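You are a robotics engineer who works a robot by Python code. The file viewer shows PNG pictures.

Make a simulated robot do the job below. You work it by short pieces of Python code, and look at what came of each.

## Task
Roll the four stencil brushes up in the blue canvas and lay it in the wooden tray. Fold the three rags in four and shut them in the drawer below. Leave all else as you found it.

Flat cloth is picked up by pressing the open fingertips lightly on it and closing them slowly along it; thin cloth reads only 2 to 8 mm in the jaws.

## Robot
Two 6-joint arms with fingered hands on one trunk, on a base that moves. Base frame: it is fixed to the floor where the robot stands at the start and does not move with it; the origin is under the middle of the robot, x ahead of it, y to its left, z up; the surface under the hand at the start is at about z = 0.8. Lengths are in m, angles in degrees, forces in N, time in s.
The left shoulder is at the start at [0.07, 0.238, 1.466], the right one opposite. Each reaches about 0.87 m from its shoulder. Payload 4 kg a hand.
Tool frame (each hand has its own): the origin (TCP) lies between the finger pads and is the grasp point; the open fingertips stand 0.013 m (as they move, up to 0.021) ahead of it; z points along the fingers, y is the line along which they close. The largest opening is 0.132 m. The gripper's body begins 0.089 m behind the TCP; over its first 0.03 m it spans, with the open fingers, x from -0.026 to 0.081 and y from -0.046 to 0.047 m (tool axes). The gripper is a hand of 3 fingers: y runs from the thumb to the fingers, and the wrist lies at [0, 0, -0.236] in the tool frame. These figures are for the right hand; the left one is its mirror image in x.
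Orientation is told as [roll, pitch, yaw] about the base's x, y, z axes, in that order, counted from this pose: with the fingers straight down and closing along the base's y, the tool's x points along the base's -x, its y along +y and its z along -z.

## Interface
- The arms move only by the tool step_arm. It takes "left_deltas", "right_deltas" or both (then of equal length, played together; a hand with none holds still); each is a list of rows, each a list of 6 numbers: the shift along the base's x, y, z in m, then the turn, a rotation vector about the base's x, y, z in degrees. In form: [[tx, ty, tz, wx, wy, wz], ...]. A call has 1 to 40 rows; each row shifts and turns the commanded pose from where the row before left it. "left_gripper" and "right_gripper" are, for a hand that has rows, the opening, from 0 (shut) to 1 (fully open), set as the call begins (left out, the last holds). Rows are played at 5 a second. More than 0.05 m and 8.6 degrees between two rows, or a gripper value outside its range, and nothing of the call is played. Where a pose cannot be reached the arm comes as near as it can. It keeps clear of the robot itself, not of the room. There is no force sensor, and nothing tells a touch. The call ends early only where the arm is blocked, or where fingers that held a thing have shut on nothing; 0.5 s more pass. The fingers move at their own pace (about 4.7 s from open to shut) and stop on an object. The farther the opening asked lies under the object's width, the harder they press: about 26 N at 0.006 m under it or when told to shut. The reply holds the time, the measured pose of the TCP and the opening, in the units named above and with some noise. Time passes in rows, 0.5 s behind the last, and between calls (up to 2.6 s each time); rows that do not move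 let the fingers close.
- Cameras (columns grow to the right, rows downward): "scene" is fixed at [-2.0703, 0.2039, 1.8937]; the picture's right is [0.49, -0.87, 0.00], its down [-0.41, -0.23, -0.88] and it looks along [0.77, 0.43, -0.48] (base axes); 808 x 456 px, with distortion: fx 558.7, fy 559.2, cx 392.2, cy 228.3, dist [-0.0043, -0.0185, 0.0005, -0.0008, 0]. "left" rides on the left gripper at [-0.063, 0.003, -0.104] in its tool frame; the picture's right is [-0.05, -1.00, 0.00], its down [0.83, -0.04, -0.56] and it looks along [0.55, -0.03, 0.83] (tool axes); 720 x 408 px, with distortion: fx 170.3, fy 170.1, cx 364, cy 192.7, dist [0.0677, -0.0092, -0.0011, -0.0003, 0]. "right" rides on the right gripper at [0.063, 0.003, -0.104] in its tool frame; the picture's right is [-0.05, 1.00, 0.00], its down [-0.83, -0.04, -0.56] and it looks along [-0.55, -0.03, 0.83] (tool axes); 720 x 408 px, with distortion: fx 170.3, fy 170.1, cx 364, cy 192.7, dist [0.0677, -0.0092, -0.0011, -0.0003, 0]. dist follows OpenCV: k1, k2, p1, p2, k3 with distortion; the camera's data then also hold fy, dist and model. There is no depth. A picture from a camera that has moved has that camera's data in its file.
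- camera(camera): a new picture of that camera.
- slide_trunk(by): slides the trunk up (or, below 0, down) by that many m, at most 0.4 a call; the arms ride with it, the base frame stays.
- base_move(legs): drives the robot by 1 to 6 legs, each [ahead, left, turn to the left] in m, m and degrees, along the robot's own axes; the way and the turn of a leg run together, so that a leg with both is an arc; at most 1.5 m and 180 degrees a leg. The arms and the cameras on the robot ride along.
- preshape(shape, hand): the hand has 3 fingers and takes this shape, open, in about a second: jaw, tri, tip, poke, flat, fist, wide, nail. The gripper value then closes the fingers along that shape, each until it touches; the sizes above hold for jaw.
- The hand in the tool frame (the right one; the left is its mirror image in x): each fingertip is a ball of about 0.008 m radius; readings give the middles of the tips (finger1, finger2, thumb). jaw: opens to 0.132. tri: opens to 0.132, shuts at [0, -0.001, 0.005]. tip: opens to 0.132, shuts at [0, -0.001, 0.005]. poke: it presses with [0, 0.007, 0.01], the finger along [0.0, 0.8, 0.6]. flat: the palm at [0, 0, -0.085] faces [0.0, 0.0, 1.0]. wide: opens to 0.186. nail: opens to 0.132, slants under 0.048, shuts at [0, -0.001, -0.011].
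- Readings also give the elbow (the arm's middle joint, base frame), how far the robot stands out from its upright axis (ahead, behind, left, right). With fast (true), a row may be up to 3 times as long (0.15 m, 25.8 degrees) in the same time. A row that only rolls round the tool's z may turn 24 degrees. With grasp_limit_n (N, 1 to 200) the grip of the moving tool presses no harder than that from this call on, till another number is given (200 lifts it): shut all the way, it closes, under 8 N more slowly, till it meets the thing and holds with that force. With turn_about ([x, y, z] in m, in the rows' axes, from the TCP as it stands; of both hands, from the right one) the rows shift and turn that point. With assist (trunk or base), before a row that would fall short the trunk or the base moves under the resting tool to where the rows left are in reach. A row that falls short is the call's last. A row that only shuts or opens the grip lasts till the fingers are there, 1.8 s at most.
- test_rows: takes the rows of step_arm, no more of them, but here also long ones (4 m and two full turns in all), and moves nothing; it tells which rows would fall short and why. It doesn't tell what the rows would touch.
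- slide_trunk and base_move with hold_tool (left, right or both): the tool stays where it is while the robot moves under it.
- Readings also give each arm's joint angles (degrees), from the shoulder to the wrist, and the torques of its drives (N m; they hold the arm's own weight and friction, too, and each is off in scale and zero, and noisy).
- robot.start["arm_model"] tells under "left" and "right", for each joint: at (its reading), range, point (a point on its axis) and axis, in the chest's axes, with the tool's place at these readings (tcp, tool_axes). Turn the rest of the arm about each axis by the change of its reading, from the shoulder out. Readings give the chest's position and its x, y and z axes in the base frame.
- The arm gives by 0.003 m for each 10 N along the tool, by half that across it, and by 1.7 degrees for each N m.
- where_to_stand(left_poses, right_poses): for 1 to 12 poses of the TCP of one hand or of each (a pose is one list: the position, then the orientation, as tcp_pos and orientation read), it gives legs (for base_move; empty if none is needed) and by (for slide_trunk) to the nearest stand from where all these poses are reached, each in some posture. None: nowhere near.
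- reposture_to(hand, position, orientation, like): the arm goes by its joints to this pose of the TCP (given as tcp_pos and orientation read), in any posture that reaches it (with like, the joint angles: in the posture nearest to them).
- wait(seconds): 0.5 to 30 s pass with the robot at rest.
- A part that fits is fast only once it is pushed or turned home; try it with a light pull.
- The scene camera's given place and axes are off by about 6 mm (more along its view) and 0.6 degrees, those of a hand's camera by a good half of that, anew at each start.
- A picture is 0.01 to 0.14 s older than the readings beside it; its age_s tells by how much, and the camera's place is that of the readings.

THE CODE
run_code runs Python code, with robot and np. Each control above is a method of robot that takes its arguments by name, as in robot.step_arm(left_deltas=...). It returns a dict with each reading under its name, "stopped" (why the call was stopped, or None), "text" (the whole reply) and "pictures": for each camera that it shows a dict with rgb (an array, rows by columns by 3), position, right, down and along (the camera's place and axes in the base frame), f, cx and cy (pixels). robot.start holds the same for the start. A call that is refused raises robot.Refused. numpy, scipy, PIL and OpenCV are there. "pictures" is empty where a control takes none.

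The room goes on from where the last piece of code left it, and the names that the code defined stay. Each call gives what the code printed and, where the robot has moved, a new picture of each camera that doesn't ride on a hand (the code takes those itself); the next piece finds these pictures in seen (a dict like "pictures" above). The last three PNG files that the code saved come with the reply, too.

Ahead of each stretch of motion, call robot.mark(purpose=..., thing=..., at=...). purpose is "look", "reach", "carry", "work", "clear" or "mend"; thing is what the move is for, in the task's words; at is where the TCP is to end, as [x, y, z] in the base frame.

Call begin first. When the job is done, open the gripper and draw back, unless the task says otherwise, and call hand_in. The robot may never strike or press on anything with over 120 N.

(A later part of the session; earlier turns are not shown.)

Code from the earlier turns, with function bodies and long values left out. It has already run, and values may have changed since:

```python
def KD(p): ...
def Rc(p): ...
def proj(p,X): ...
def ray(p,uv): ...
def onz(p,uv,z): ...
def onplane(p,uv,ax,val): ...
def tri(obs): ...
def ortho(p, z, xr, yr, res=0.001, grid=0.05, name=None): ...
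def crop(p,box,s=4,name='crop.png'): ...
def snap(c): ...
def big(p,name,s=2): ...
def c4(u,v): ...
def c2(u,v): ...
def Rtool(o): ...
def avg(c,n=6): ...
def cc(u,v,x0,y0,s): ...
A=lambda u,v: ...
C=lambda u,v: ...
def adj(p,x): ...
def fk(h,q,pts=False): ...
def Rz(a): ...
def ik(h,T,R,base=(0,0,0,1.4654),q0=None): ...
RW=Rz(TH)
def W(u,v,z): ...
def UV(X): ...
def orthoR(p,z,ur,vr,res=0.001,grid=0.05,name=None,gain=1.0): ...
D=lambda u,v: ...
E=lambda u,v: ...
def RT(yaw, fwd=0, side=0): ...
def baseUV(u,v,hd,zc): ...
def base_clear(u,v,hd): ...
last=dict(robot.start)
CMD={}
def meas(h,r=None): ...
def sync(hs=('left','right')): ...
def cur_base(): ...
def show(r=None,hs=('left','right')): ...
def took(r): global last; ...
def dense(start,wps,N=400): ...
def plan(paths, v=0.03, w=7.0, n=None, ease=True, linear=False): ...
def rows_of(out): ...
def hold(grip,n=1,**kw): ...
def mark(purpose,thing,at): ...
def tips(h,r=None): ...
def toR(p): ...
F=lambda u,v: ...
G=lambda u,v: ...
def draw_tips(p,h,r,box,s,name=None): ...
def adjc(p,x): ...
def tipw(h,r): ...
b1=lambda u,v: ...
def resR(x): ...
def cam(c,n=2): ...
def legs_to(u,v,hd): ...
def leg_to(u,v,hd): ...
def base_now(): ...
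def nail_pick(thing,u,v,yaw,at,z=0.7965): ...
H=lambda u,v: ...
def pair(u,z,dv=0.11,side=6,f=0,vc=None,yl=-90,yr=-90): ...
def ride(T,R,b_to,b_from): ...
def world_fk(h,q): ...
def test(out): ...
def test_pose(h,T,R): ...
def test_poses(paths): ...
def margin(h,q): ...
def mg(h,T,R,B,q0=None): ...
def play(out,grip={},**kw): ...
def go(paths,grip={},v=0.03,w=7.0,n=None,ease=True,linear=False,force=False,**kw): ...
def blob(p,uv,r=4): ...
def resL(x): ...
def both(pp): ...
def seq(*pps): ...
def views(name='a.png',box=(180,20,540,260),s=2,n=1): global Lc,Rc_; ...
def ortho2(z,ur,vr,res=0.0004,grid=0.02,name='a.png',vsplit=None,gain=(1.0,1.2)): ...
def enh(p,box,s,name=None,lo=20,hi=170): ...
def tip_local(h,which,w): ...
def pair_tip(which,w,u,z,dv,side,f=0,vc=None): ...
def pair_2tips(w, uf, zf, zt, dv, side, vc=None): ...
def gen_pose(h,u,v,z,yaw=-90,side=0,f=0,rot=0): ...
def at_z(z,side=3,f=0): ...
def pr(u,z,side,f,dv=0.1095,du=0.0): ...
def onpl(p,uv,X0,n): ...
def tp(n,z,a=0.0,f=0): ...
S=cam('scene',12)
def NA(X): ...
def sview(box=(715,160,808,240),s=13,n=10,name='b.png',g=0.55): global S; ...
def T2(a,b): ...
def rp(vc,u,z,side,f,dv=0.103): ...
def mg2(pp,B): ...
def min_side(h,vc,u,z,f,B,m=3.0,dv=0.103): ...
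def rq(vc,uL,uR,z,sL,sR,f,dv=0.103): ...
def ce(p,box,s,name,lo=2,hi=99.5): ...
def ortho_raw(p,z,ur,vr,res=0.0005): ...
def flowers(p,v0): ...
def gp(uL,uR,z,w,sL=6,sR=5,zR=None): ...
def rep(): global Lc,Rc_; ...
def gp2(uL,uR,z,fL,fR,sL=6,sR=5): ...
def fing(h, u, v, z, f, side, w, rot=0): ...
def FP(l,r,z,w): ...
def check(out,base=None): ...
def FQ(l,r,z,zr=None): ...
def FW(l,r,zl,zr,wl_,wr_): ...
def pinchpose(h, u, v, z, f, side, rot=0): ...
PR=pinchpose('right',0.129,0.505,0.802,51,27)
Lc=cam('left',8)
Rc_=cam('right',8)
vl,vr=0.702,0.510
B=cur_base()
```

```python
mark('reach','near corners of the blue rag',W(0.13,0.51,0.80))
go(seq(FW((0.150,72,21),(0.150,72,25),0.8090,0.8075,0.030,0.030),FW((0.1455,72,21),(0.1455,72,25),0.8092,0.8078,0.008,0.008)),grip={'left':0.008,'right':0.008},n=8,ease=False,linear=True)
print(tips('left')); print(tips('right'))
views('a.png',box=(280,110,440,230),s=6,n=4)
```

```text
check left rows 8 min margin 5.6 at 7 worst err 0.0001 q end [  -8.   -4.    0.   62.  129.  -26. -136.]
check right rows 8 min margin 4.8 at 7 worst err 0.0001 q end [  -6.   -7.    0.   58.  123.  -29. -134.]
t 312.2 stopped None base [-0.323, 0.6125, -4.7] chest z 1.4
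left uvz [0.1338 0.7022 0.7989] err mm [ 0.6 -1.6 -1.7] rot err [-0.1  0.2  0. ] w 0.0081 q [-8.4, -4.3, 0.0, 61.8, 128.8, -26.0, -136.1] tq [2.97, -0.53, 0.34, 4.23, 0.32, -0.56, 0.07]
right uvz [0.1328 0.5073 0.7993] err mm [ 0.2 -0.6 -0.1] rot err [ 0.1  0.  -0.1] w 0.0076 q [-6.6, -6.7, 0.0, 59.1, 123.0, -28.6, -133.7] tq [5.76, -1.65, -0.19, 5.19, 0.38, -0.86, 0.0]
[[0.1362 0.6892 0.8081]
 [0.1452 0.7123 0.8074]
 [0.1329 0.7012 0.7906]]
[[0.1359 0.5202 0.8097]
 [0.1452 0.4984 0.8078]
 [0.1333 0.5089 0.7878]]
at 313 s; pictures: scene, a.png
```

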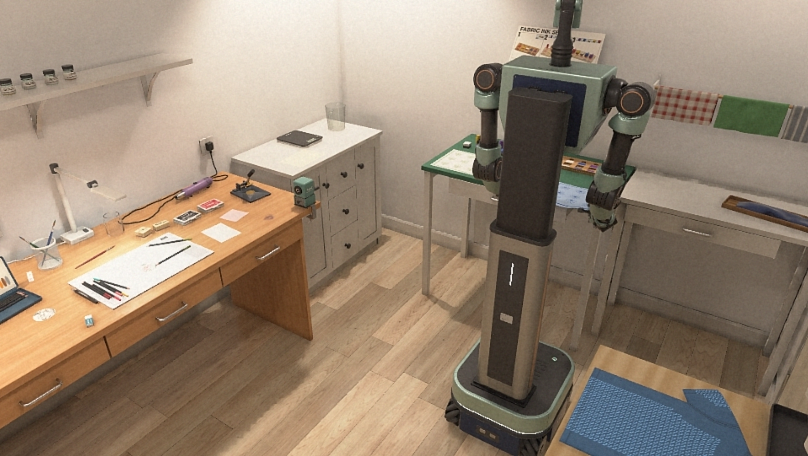

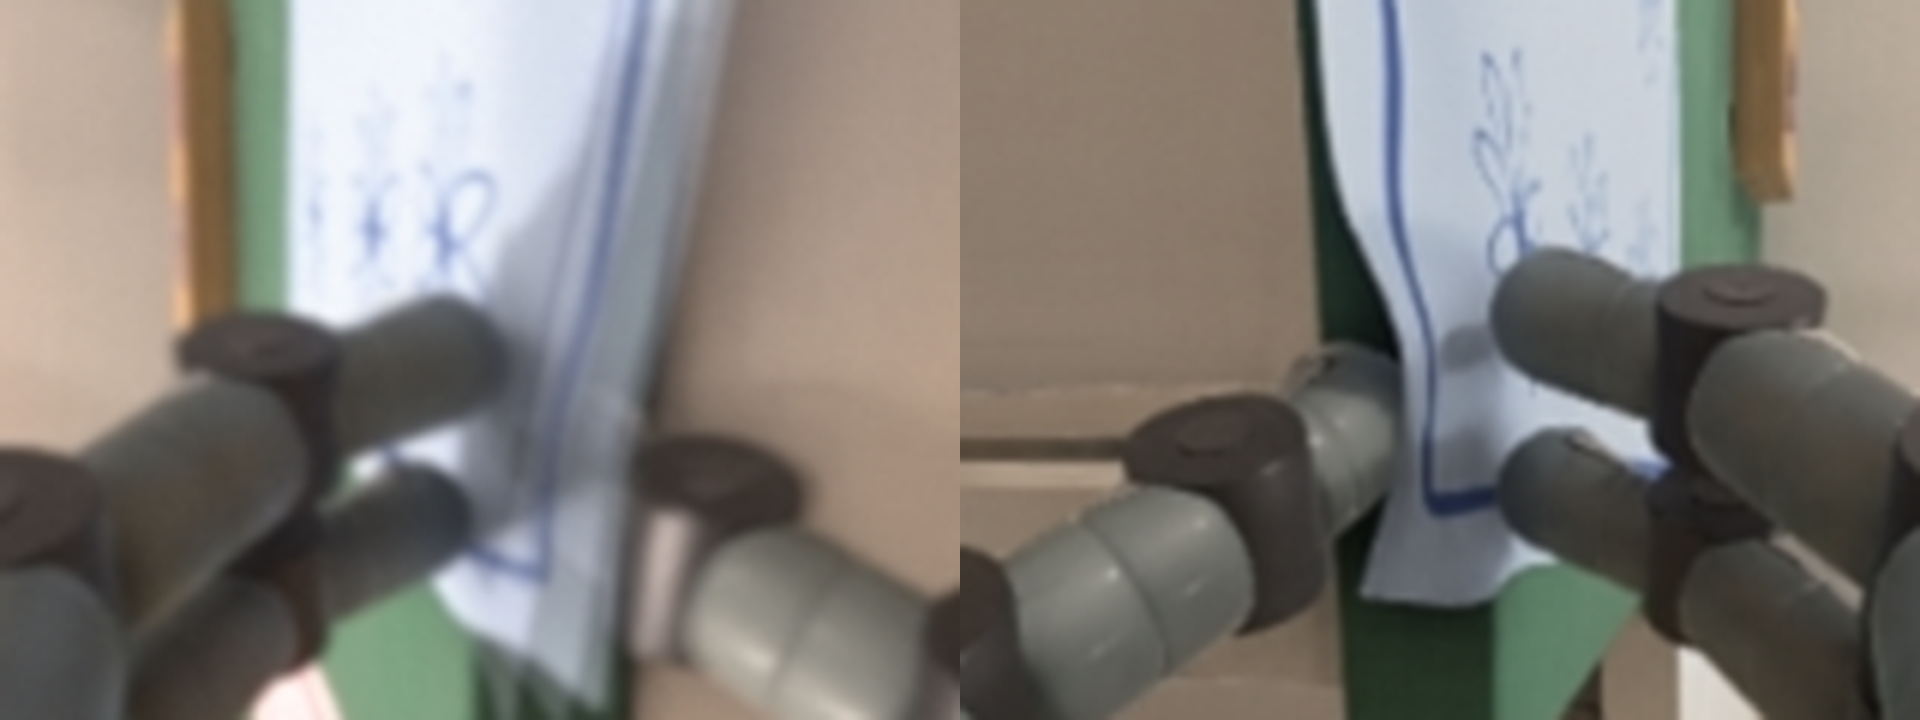

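```python
pp={h:(CMD[h][0]+RW@np.array([-0.001,0,0.004]),CMD[h][1]) for h in CMD}
go(both(pp),grip={'left':0.0,'right':0.0},n=5,ease=False,grasp_limit_n=20)
print(tips('left')); print(tips('right'))
views('a.png',box=(280,110,440,230),s=6,n=2)
mark('work','blue rag',W(0.13,0.51,0.85))
def tcp_uvz(h): return UV(CMD[h][0])
l,r_=tcp_uvz('left'),tcp_uvz('right')
go({'left':[gen_pose('left',0.135,l[1],0.84,side=22,f=62)],'right':[gen_pose('right',0.135,r_[1],0.84,side=26,f=62)]},v=0.008,w=3)
print(tips('left')); print(tips('right'))
views('b.png',box=(200,60,520,270),s=3,n=2)
```

```text
check left rows 5 min margin 5.6 at 4 worst err 0.0000 q end [  -9.   -4.    0.   64.  128.  -26. -134.]
check right rows 5 min margin 4.7 at 4 worst err 0.0000 q end [  -7.   -7.    0.   60.  121.  -28. -132.]
t 314.7 stopped None base [-0.323, 0.6125, -4.7] chest z 1.3999
left uvz [0.1322 0.7009 0.8039] err mm [-0.  -2.9 -0.7] rot err [-0.4 -0.  -0. ] w 0.0 q [-9.1, -4.4, 0.0, 63.4, 127.3, -25.7, -134.4] tq [2.75, 0.26, 0.34, 3.72, 0.17, 0.22, 0.12]
right uvz [0.1307 0.5075 0.8033] err mm [-0.9 -0.4 -0.1] rot err [-0.  -0.  -0.1] w 0.0 q [-7.5, -6.9, 0.0, 60.9, 121.4, -28.1, -132.1] tq [4.46, -2.32, -0.16, 5.32, 0.2, -0.58, 0.08]
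[[0.1361 0.687  0.811 ]
 [0.1422 0.7105 0.8065]
 [0.1343 0.6995 0.8007]]
[[0.133  0.522  0.8083]
 [0.1443 0.4994 0.8091]
 [0.1322 0.5099 0.7943]]
check left rows 7 min margin 5.1 at 6 worst err 0.0001 q end [-14.  -4.   0.  83.  68. -22. -71.]
check right rows 7 min margin 3.5 at 6 worst err 0.0001 q end [-12.  -8.   0.  80.  69. -26. -75.]
t 317.1 stopped None base [-0.323, 0.6125, -4.7] chest z 1.3999
left uvz [0.1351 0.7022 0.8382] err mm [ 0.1 -1.6 -1.8] rot err [0.1 0.4 0.2] w 0.0 q [-13.9, -5.0, 0.0, 83.1, 66.5, -22.2, -69.8] tq [3.5, -1.36, 0.35, 5.51, 0.45, 0.23, 0.06]
right uvz [0.1355 0.5073 0.8398] err mm [ 0.5 -0.6 -0.2] rot err [ 0.3 -0.  -0.2] w 0.0 q [-12.3, -7.9, 0.0, 80.5, 69.3, -25.5, -75.4] tq [5.12, -1.28, -0.17, 6.4, 0.47, 0.22, -0.02]
[[0.1395 0.6888 0.8442]
 [0.1455 0.7117 0.839 ]
 [0.1357 0.7014 0.8345]]
[[0.1372 0.5206 0.8456]
 [0.1454 0.4984 0.8379]
 [0.136  0.509  0.8332]]
at 317 s; pictures: scene, a.png, b.png
```

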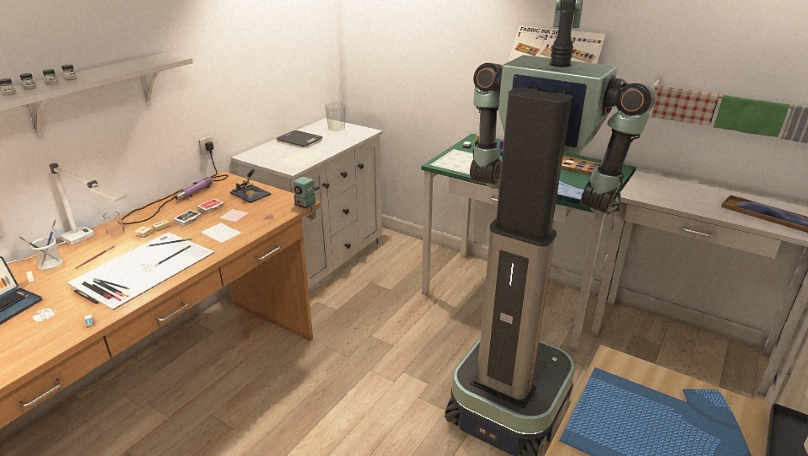

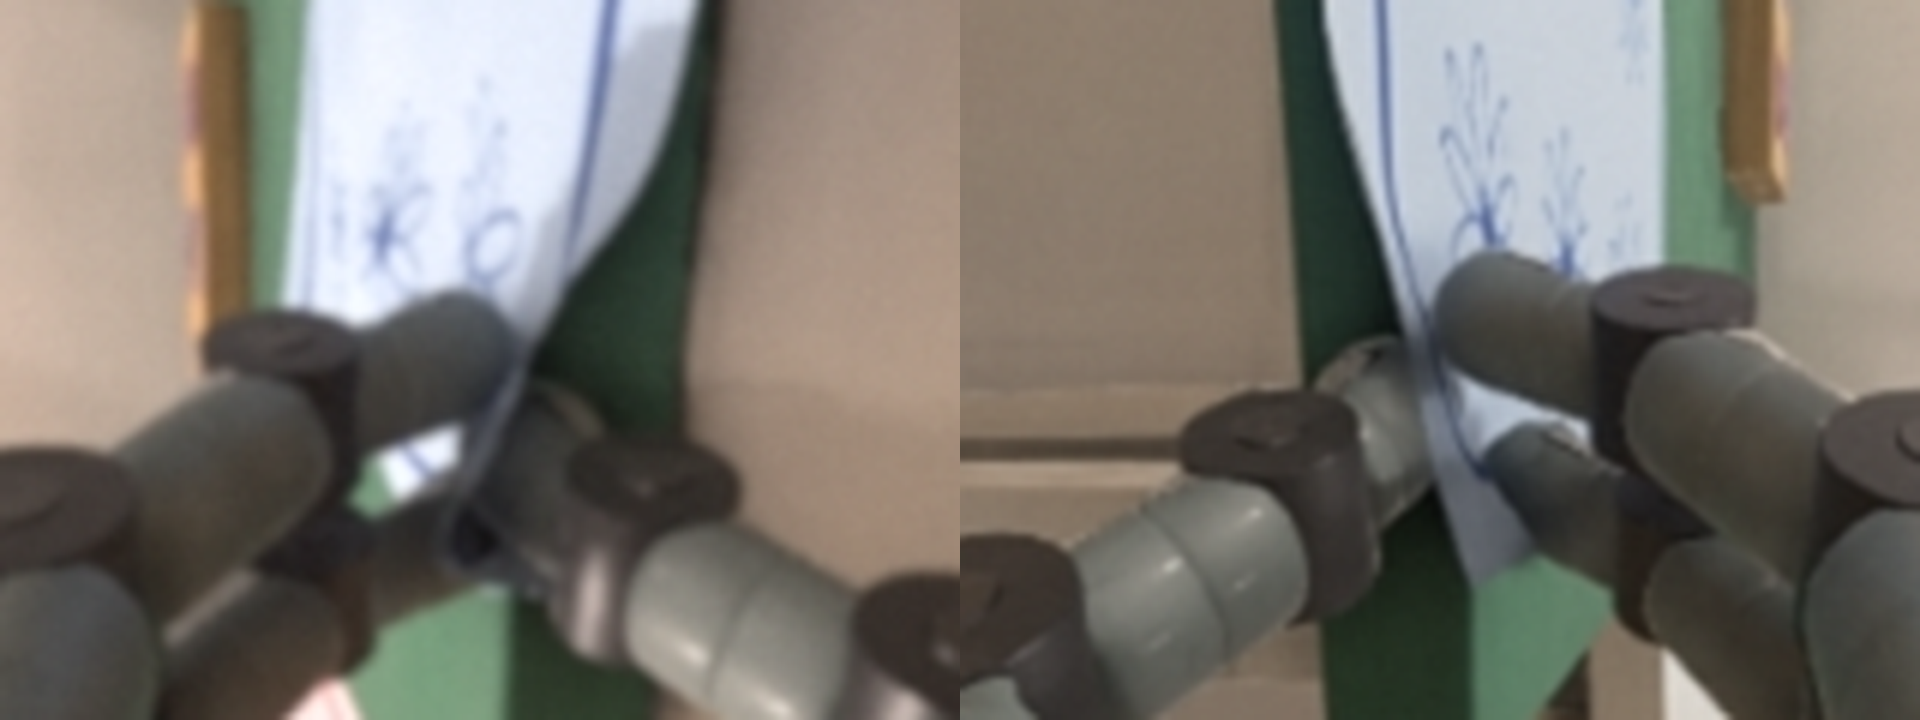

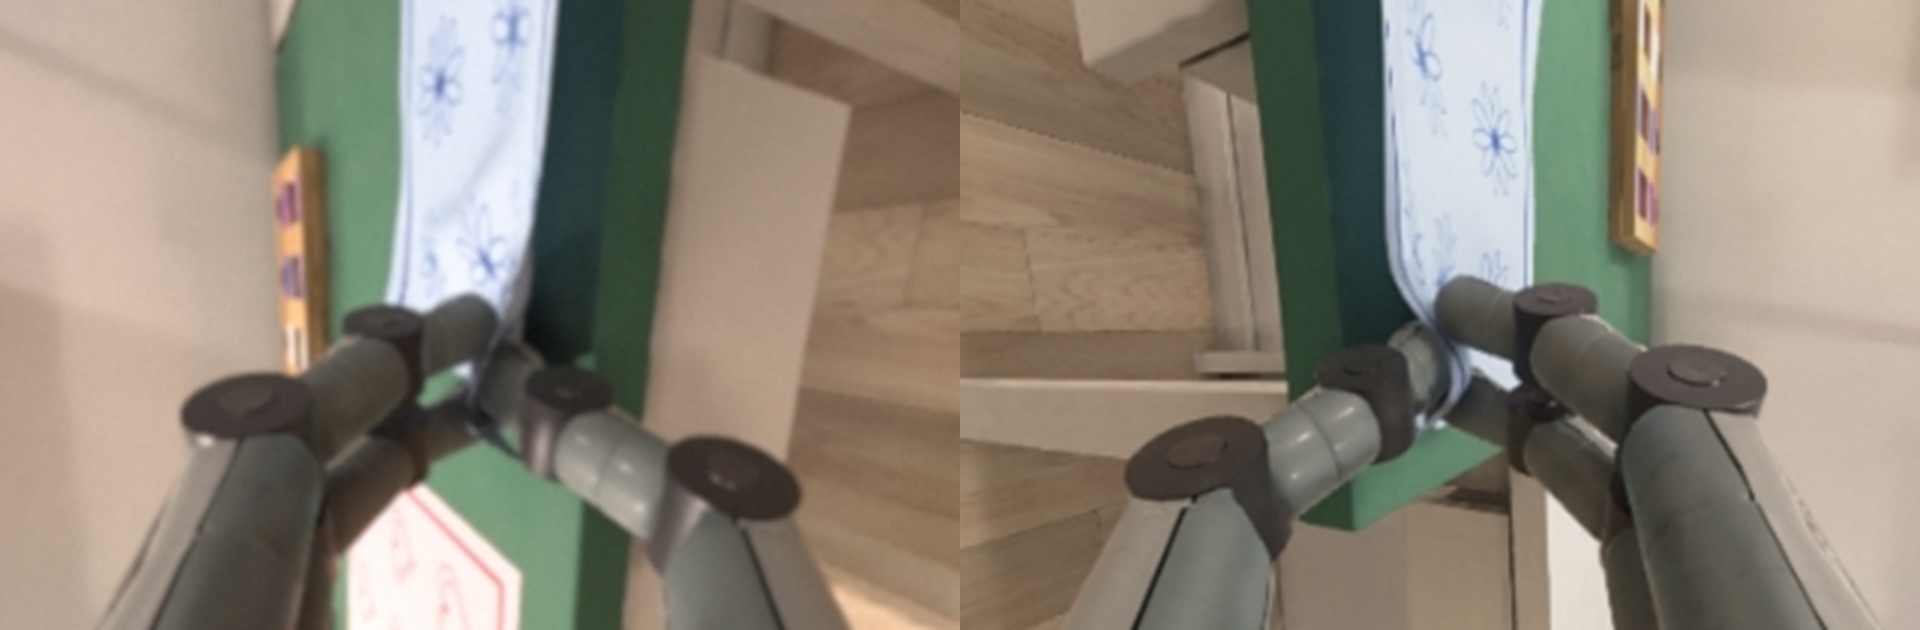

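```python
DV=0.0985
def H2(u,vc,z,f,sL,sR,du=0.0): return {'left':gen_pose('left',u+du,vc+DV,z,side=sL,f=f),'right':gen_pose('right',u-du,vc-DV,z,side=sR,f=f)}
def auto(u,vc,z,f,m=4.0,B=None,du=0.0,smin=(0,0)):
    B=B or cur_base(); ss=[]
    for h,s0 in zip(('left','right'),smin):
        ss.append(next(s for s in range(s0,50) if mg(h,*H2(u,vc,z,f,s,s,du)[h],B,q0=list(last[h+'_joint angles']))>=m))
    print((u,vc,z,f),ss); return H2(u,vc,z,f,ss[0],ss[1],du)
wp=[auto(0.14,0.602,0.90,50,smin=(22,26)),auto(0.135,0.595,0.97,40,smin=(22,26)),auto(0.125,0.588,1.045,32,smin=(22,26))]
mark('work','blue rag',wp[-1]['right'][0])
go(seq(*wp),v=0.02)
views('a.png',box=(120,0,600,330),s=2,n=2)
sview((530,130,640,225),10,8,'c.png',g=0.8)
```

```text
(0.14, 0.602, 0.9, 50) [24, 30]
(0.135, 0.595, 0.97, 40) [27, 31]
(0.125, 0.588, 1.045, 32) [30, 31]
check left rows 13 min margin 4.1 at 9 worst err 0.0001 q end [ -1.  -5.   0. 122.  25. -90.  -3.]
check right rows 13 min margin 3.5 at 0 worst err 0.0001 q end [ -0.  -7.   0. 121.  25. -91.  -4.]
t 320.6 stopped None base [-0.323, 0.6125, -4.7] chest z 1.3999
left uvz [0.1252 0.6849 1.0431] err mm [ 0.2 -1.6 -1.9] rot err [-0.1  0.2  0.1] w 0.0 q [-0.8, -6.5, 0.0, 122.0, 24.3, -90.7, -3.2] tq [7.42, -0.57, 0.34, 5.19, 0.35, 0.36, 0.12]
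right uvz [0.125  0.4896 1.0453] err mm [0.  0.1 0.3] rot err [0.2 0.1 0.1] w 0.0 q [-0.4, -6.1, 0.0, 121.4, 26.1, -90.8, -3.4] tq [7.33, -1.4, -0.21, 6.38, 0.26, 0.48, -0.03]
at 322 s; pictures: scene, a.png, c.png
```

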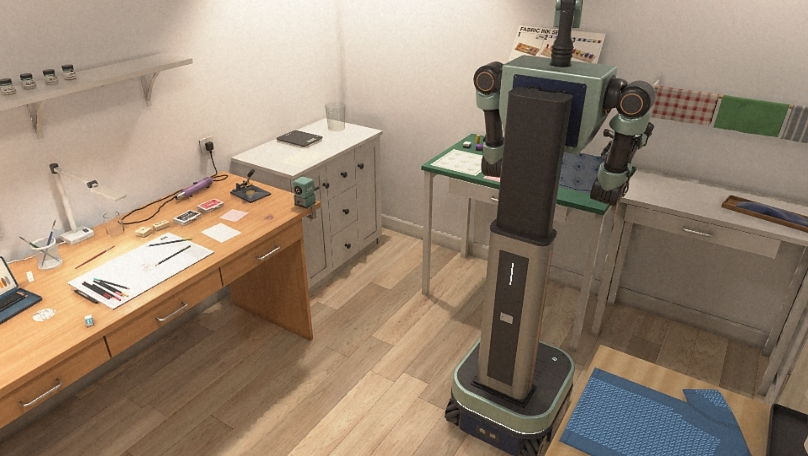

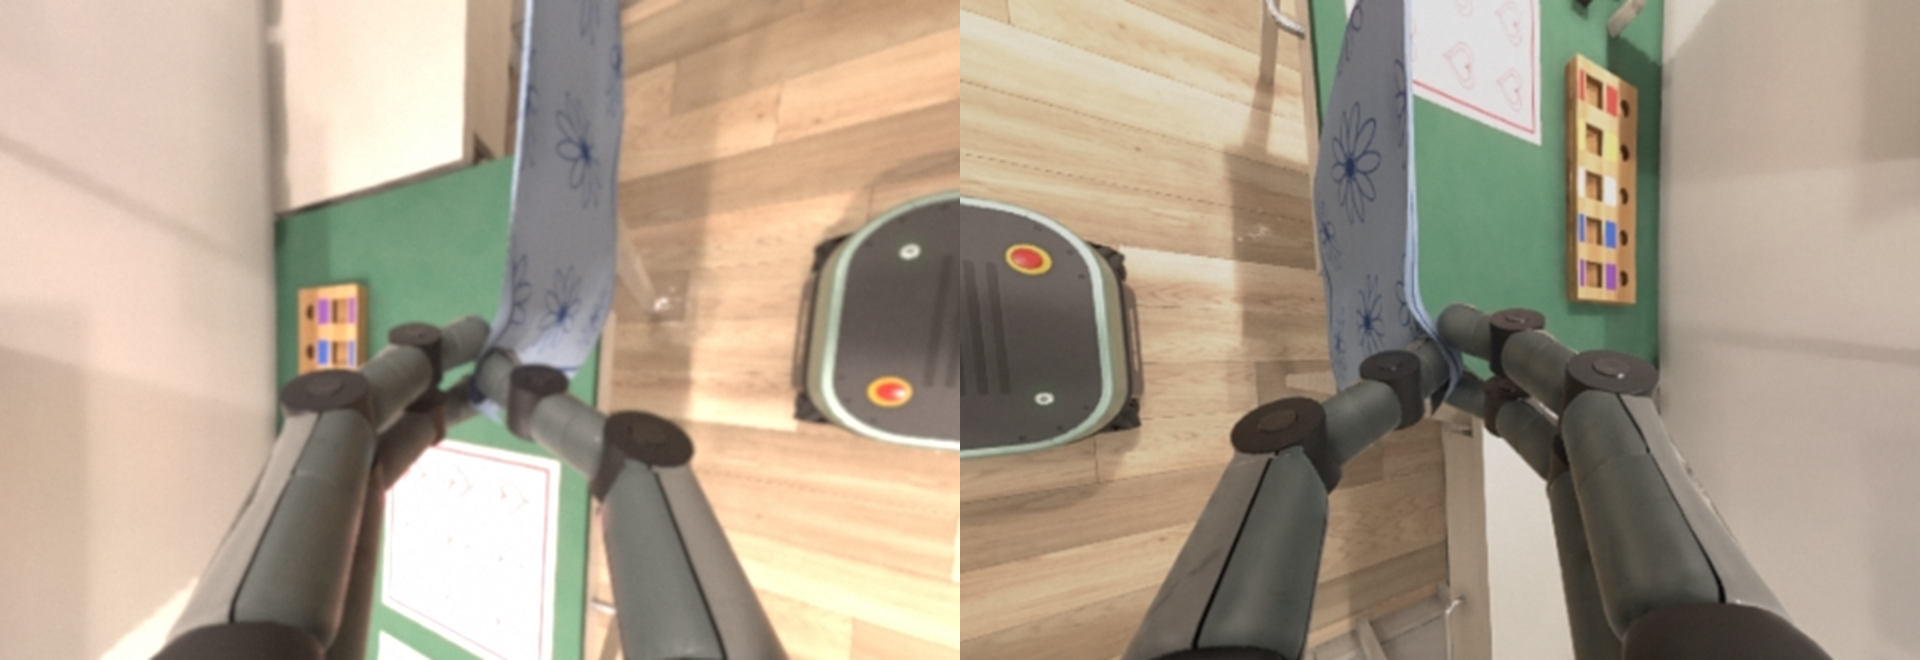

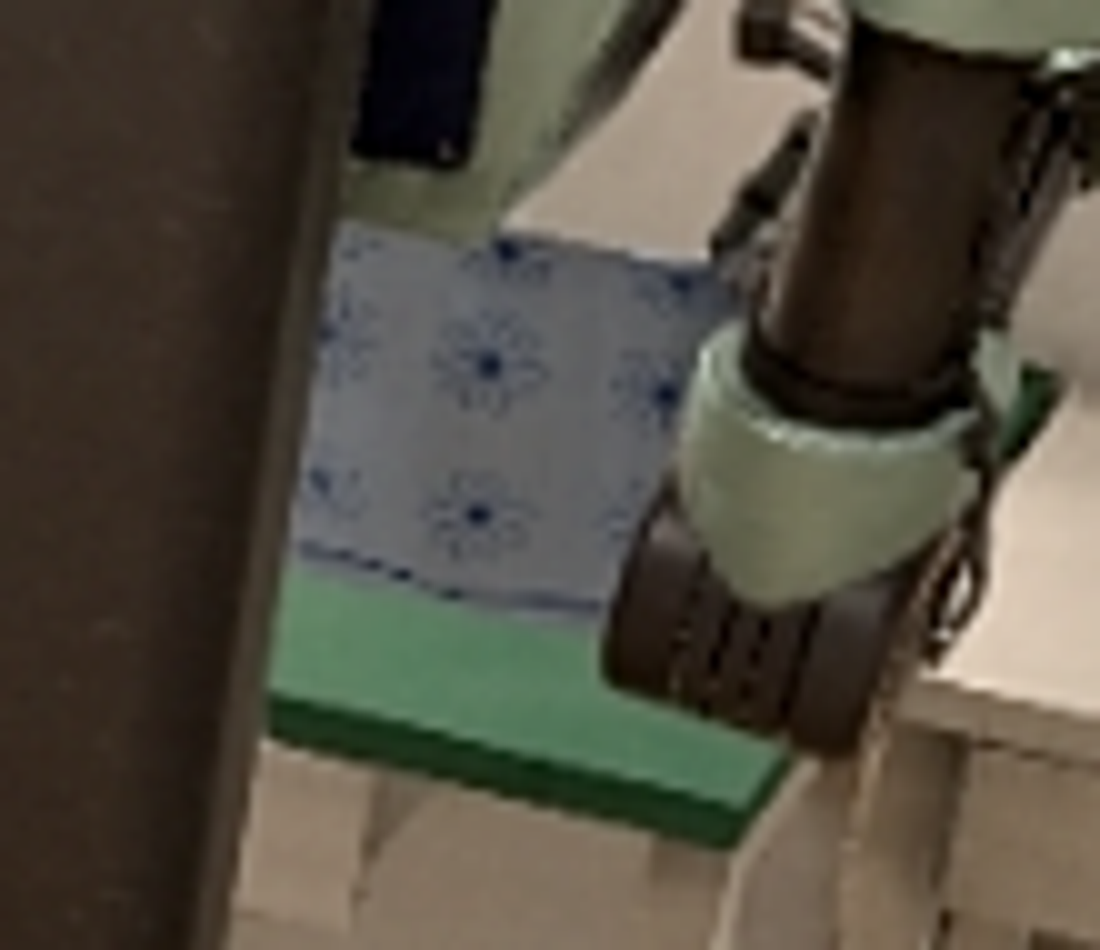

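```python
for nm,px in dict(botL=(300,562),botM=(450,612),botR=(590,622),flM=(490,365),flB=(478,514),flT=(508,250)).items():
    p=(530+px[0]/10-0.5,130+px[1]/10-0.5); print(nm,[np.round(UV(onpl(S,p,W(u,0,0),RW[:,0])),3) for u in (0.12,0.14,0.16)])
# flower centres seen by hand cameras and the scene camera
sp=lambda x,y:(530+x/10-0.5,130+y/10-0.5)
print('left col mid',T2((Lc,(120+562/2-.5,314/2-.5)),(S,sp(325,333))))
print('mid col mid L',T2((Lc,(120+582/2-.5,152/2-.5)),(S,sp(490,365))))
print('mid col mid R',T2((Rc_,(120+390/2-.5,168/2-.5)),(S,sp(490,365))))
print('mid col bottom R',T2((Rc_,(120+367/2-.5,235/2-.5)),(S,sp(478,514))))
ce(Lc,(330,60,450,220),7,'a.png'); ce(Rc_,(280,60,400,220),7,'b.png')
```

```text
botL [array([0.12 , 0.649, 0.874]), array([0.14 , 0.655, 0.865]), array([0.16 , 0.66 , 0.856])]
botM [array([0.12 , 0.583, 0.868]), array([0.14 , 0.588, 0.858]), array([0.16 , 0.593, 0.849])]
botR [array([0.12 , 0.526, 0.878]), array([0.14 , 0.53 , 0.869]), array([0.16 , 0.535, 0.86 ])]
flM [array([0.12 , 0.584, 0.98 ]), array([0.14 , 0.589, 0.972]), array([0.16 , 0.594, 0.964])]
flB [array([0.12 , 0.579, 0.914]), array([0.14 , 0.584, 0.905]), array([0.16 , 0.589, 0.896])]
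flT [array([0.12 , 0.585, 1.031]), array([0.14 , 0.59 , 1.023]), array([0.16 , 0.595, 1.015])]
left col mid (array([0.1229, 0.6543, 0.9775]), [array([0.1, 0.1]), array([ 0., -0.])])
mid col mid L (array([0.1169, 0.5829, 0.9821]), [array([0.4, 0.9]), array([ 0.2, -0.1])])
mid col mid R (array([0.1136, 0.5831, 0.9831]), [array([-0. ,  0.6]), array([-0.1, -0.1])])
mid col bottom R (array([0.1153, 0.5776, 0.9163]), [array([-0. , -0.1]), array([0., 0.])])
at 322 s; pictures: a.png, b.png
```

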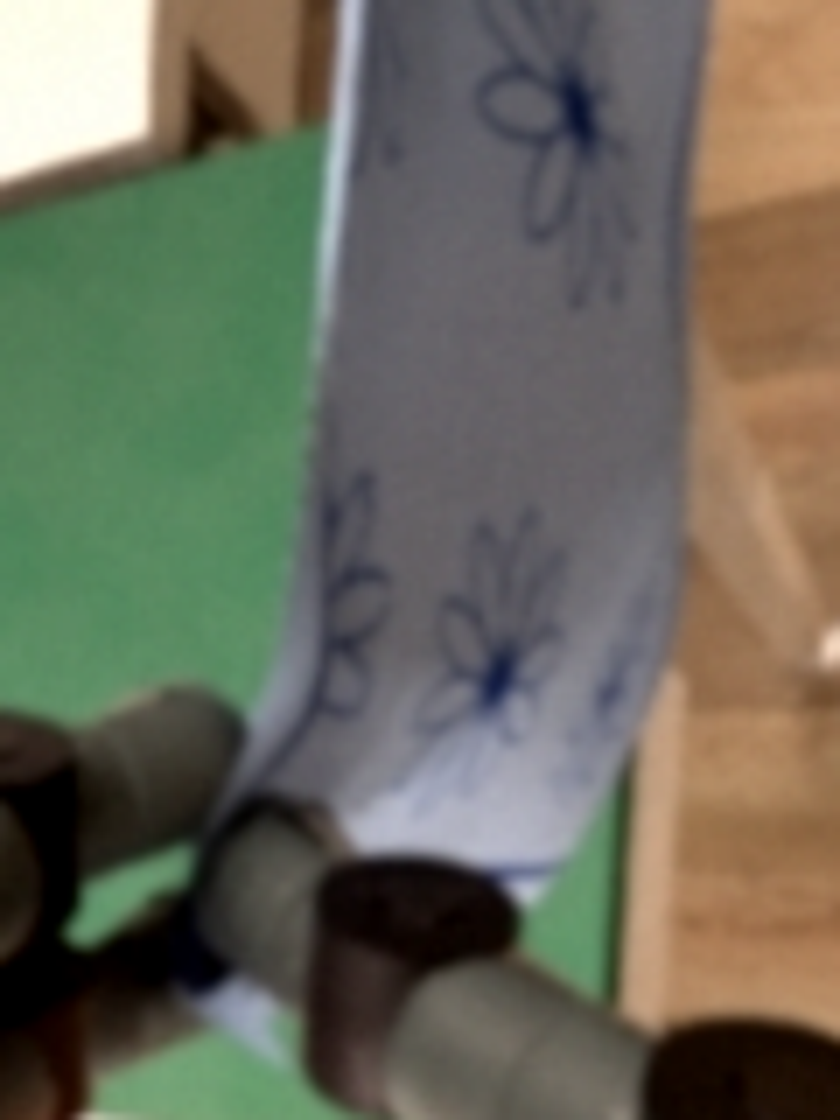

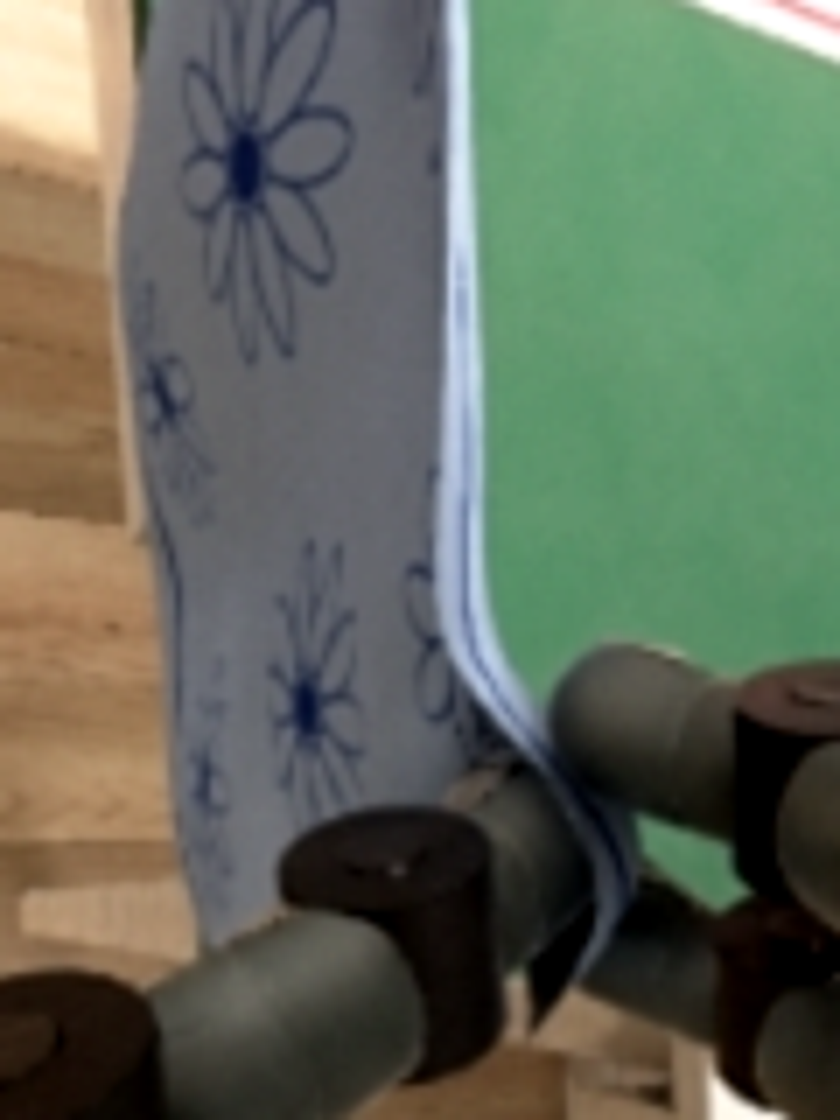

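```python
VL=0.553
wp=[auto(0.118,0.562,0.985,30,smin=(30,24)),auto(0.135,VL,0.953,28,smin=(30,20)),auto(0.18,VL,0.950,26,smin=(28,18)),auto(0.218,VL,0.935,24,smin=(28,18)),auto(0.255,VL,0.898,24,smin=(26,18)),auto(0.272,VL,0.878,26,smin=(26,18))]
go(seq(*wp),v=0.016)
views('a.png',box=(120,0,600,330),s=2,n=2)
ortho2(0.801,(0.10,0.36),(0.38,0.74),res=0.0005,name='b.png',gain=(0.9,1.0))
sview((540,150,650,225),11,8,'c.png',g=0.8)
```

```text
(0.118, 0.562, 0.985, 30) [36, 24]
(0.135, 0.553, 0.953, 28) [38, 20]
(0.18, 0.553, 0.95, 26) [36, 18]
(0.218, 0.553, 0.935, 24) [34, 18]
(0.255, 0.553, 0.898, 24) [30, 18]
(0.272, 0.553, 0.878, 26) [26, 18]
check left rows 19 min margin 3.6 at 2 worst err 0.0000 q end [ 25.  -7.   0.  59.  21. -60. -11.]
check right rows 19 min margin 4.8 at 9 worst err 0.0001 q end [ 24.  -4.   0.  64.  16. -63.  -8.]
t 326.5 stopped None base [-0.323, 0.6125, -4.7] chest z 1.3999
left uvz [0.2721 0.65   0.8762] err mm [ 0.1 -1.5 -1.8] rot err [-0.1  0.3 -0.3] w 0.0 q [25.3, -7.7, 0.0, 59.6, 21.3, -60.8, -10.9] tq [13.2, -1.53, 0.33, 6.02, 0.22, 0.2, 0.12]
right uvz [0.2727 0.4547 0.8775] err mm [ 0.7  0.2 -0.5] rot err [0.  0.2 0.2] w 0.0 q [23.5, -4.1, 0.0, 65.1, 15.9, -63.7, -7.7] tq [14.35, -0.78, -0.21, 6.73, 0.13, 0.39, 0.03]
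at 328 s; pictures: scene, a.png, b.png, c.png
```

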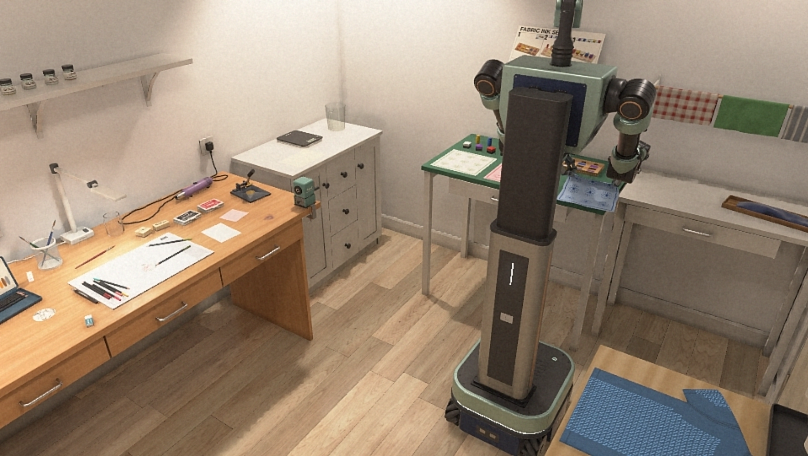

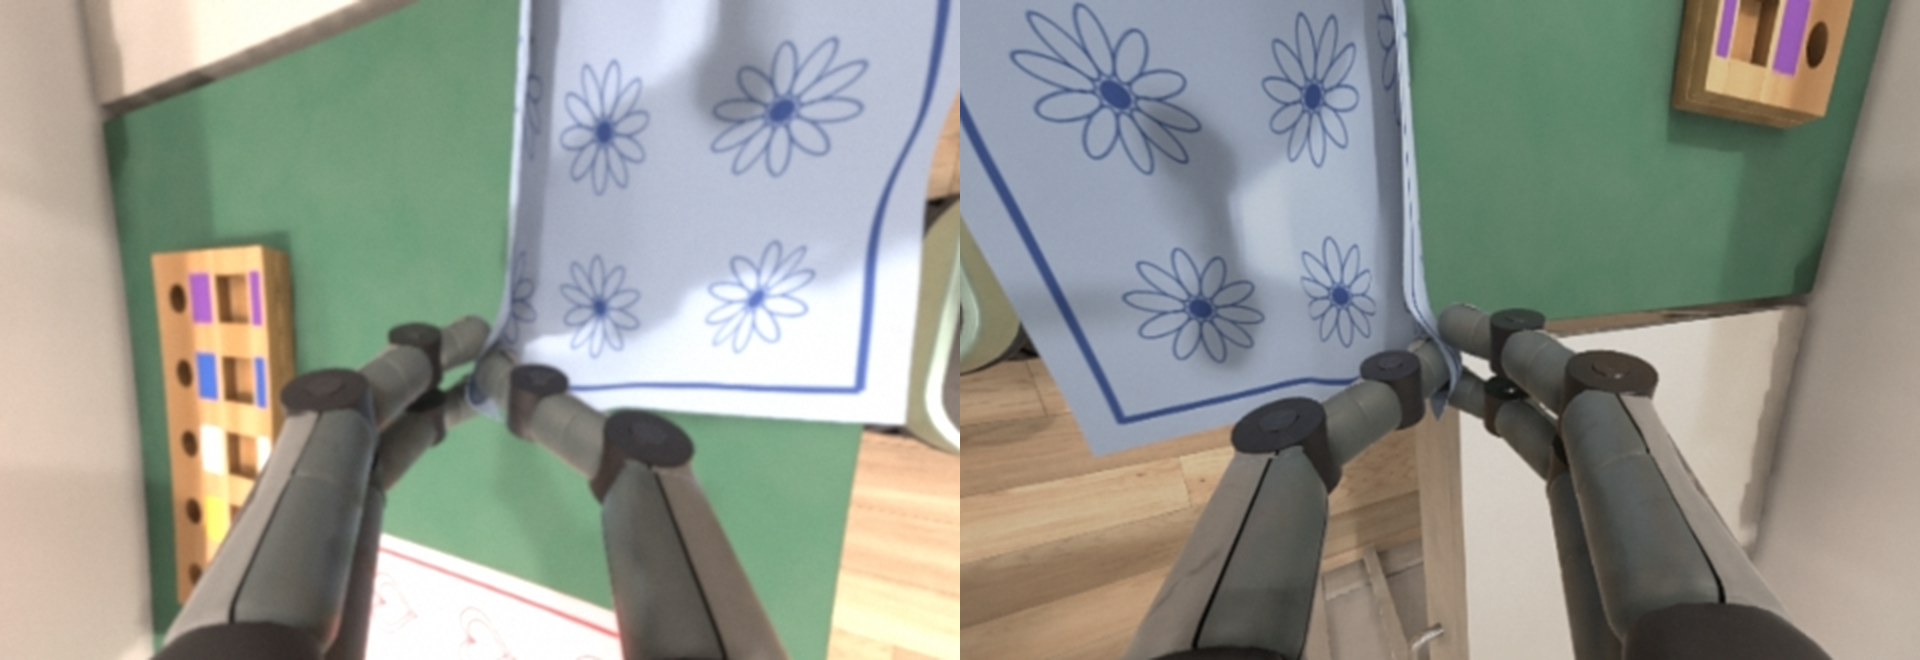

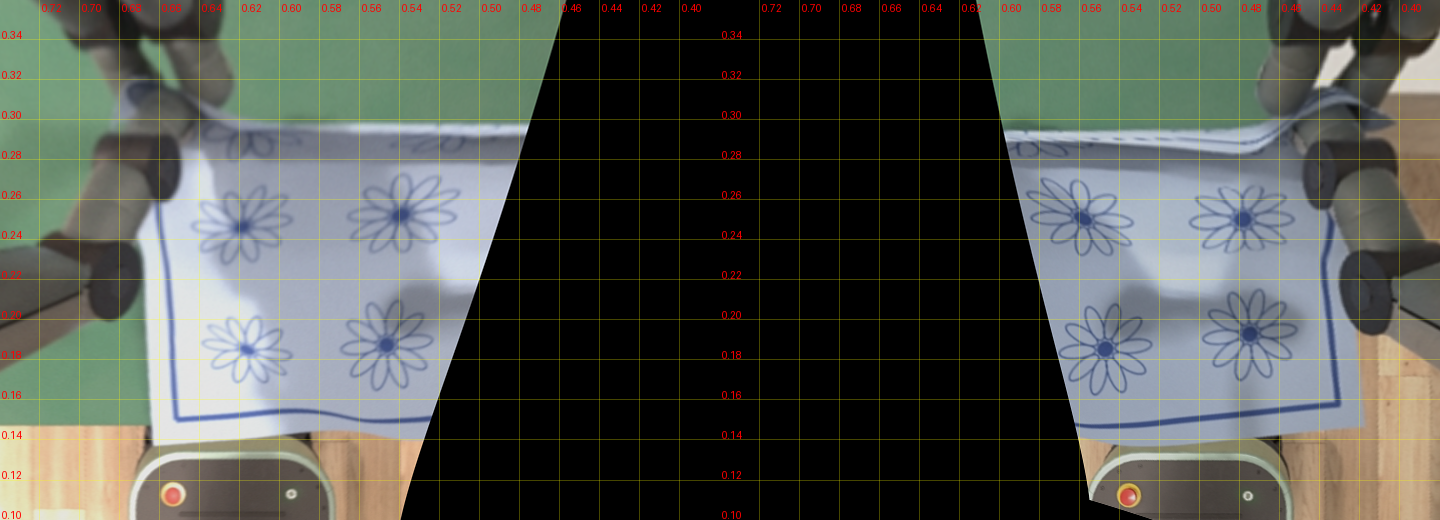

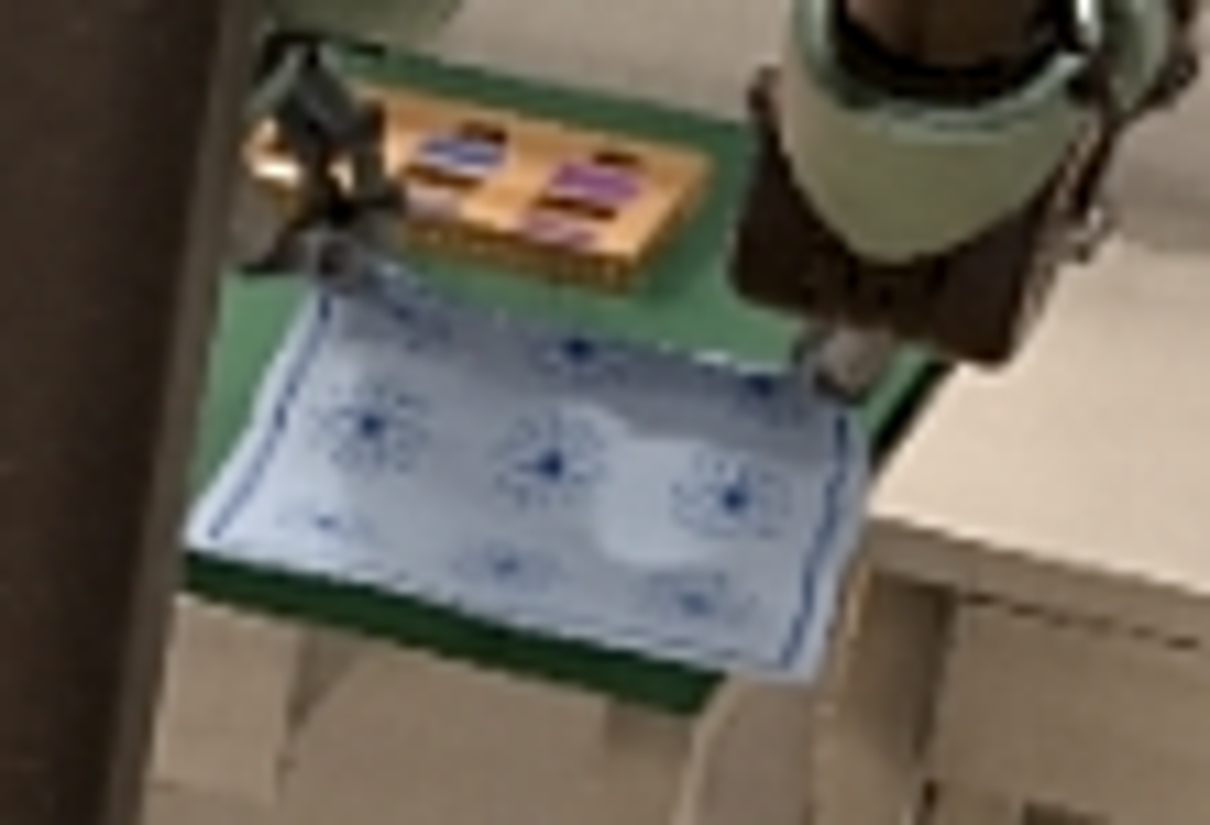

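```python
wp=[auto(0.296,0.560,0.876,27,smin=(25,18)),auto(0.272,0.557,0.872,32,smin=(28,18)),auto(0.235,0.554,0.862,38,smin=(30,18)),auto(0.205,0.553,0.848,42,smin=(30,18))]
go(seq(*wp),v=0.014)
views('a.png',box=(120,0,600,330),s=2,n=2)
ortho2(0.801,(0.10,0.36),(0.38,0.74),res=0.0005,name='b.png',gain=(0.9,1.0))
sview((540,150,650,225),11,8,'c.png',g=0.8)
```

```text
(0.296, 0.56, 0.876, 27) [25, 18]
(0.272, 0.557, 0.872, 32) [28, 18]
(0.235, 0.554, 0.862, 38) [32, 18]
(0.205, 0.553, 0.848, 42) [33, 18]
check left rows 11 min margin 3.6 at 5 worst err 0.0001 q end [  6.  -5.   0.  72.  41. -46. -34.]
check right rows 11 min margin 6.6 at 10 worst err 0.0001 q end [  2.  -5.   0.  81.  21. -44. -19.]
t 330.3 stopped None base [-0.323, 0.6125, -4.7] chest z 1.3999
left uvz [0.2043 0.6503 0.8469] err mm [-0.7 -1.2 -1.1] rot err [ 0.1  0.3 -0.2] w 0.0 q [6.0, -5.7, 0.0, 72.8, 40.5, -46.8, -34.2] tq [9.61, -0.87, 0.29, 5.54, 0.44, 0.24, 0.12]
right uvz [0.2059 0.4547 0.8482] err mm [0.9 0.2 0.2] rot err [ 0.1  0.1 -0.1] w 0.0 q [2.0, -4.8, 0.0, 81.4, 21.0, -44.2, -18.7] tq [8.38, -1.24, -0.11, 6.97, 0.09, 0.57, 0.04]
at 330 s; pictures: scene, a.png, b.png, c.png
```

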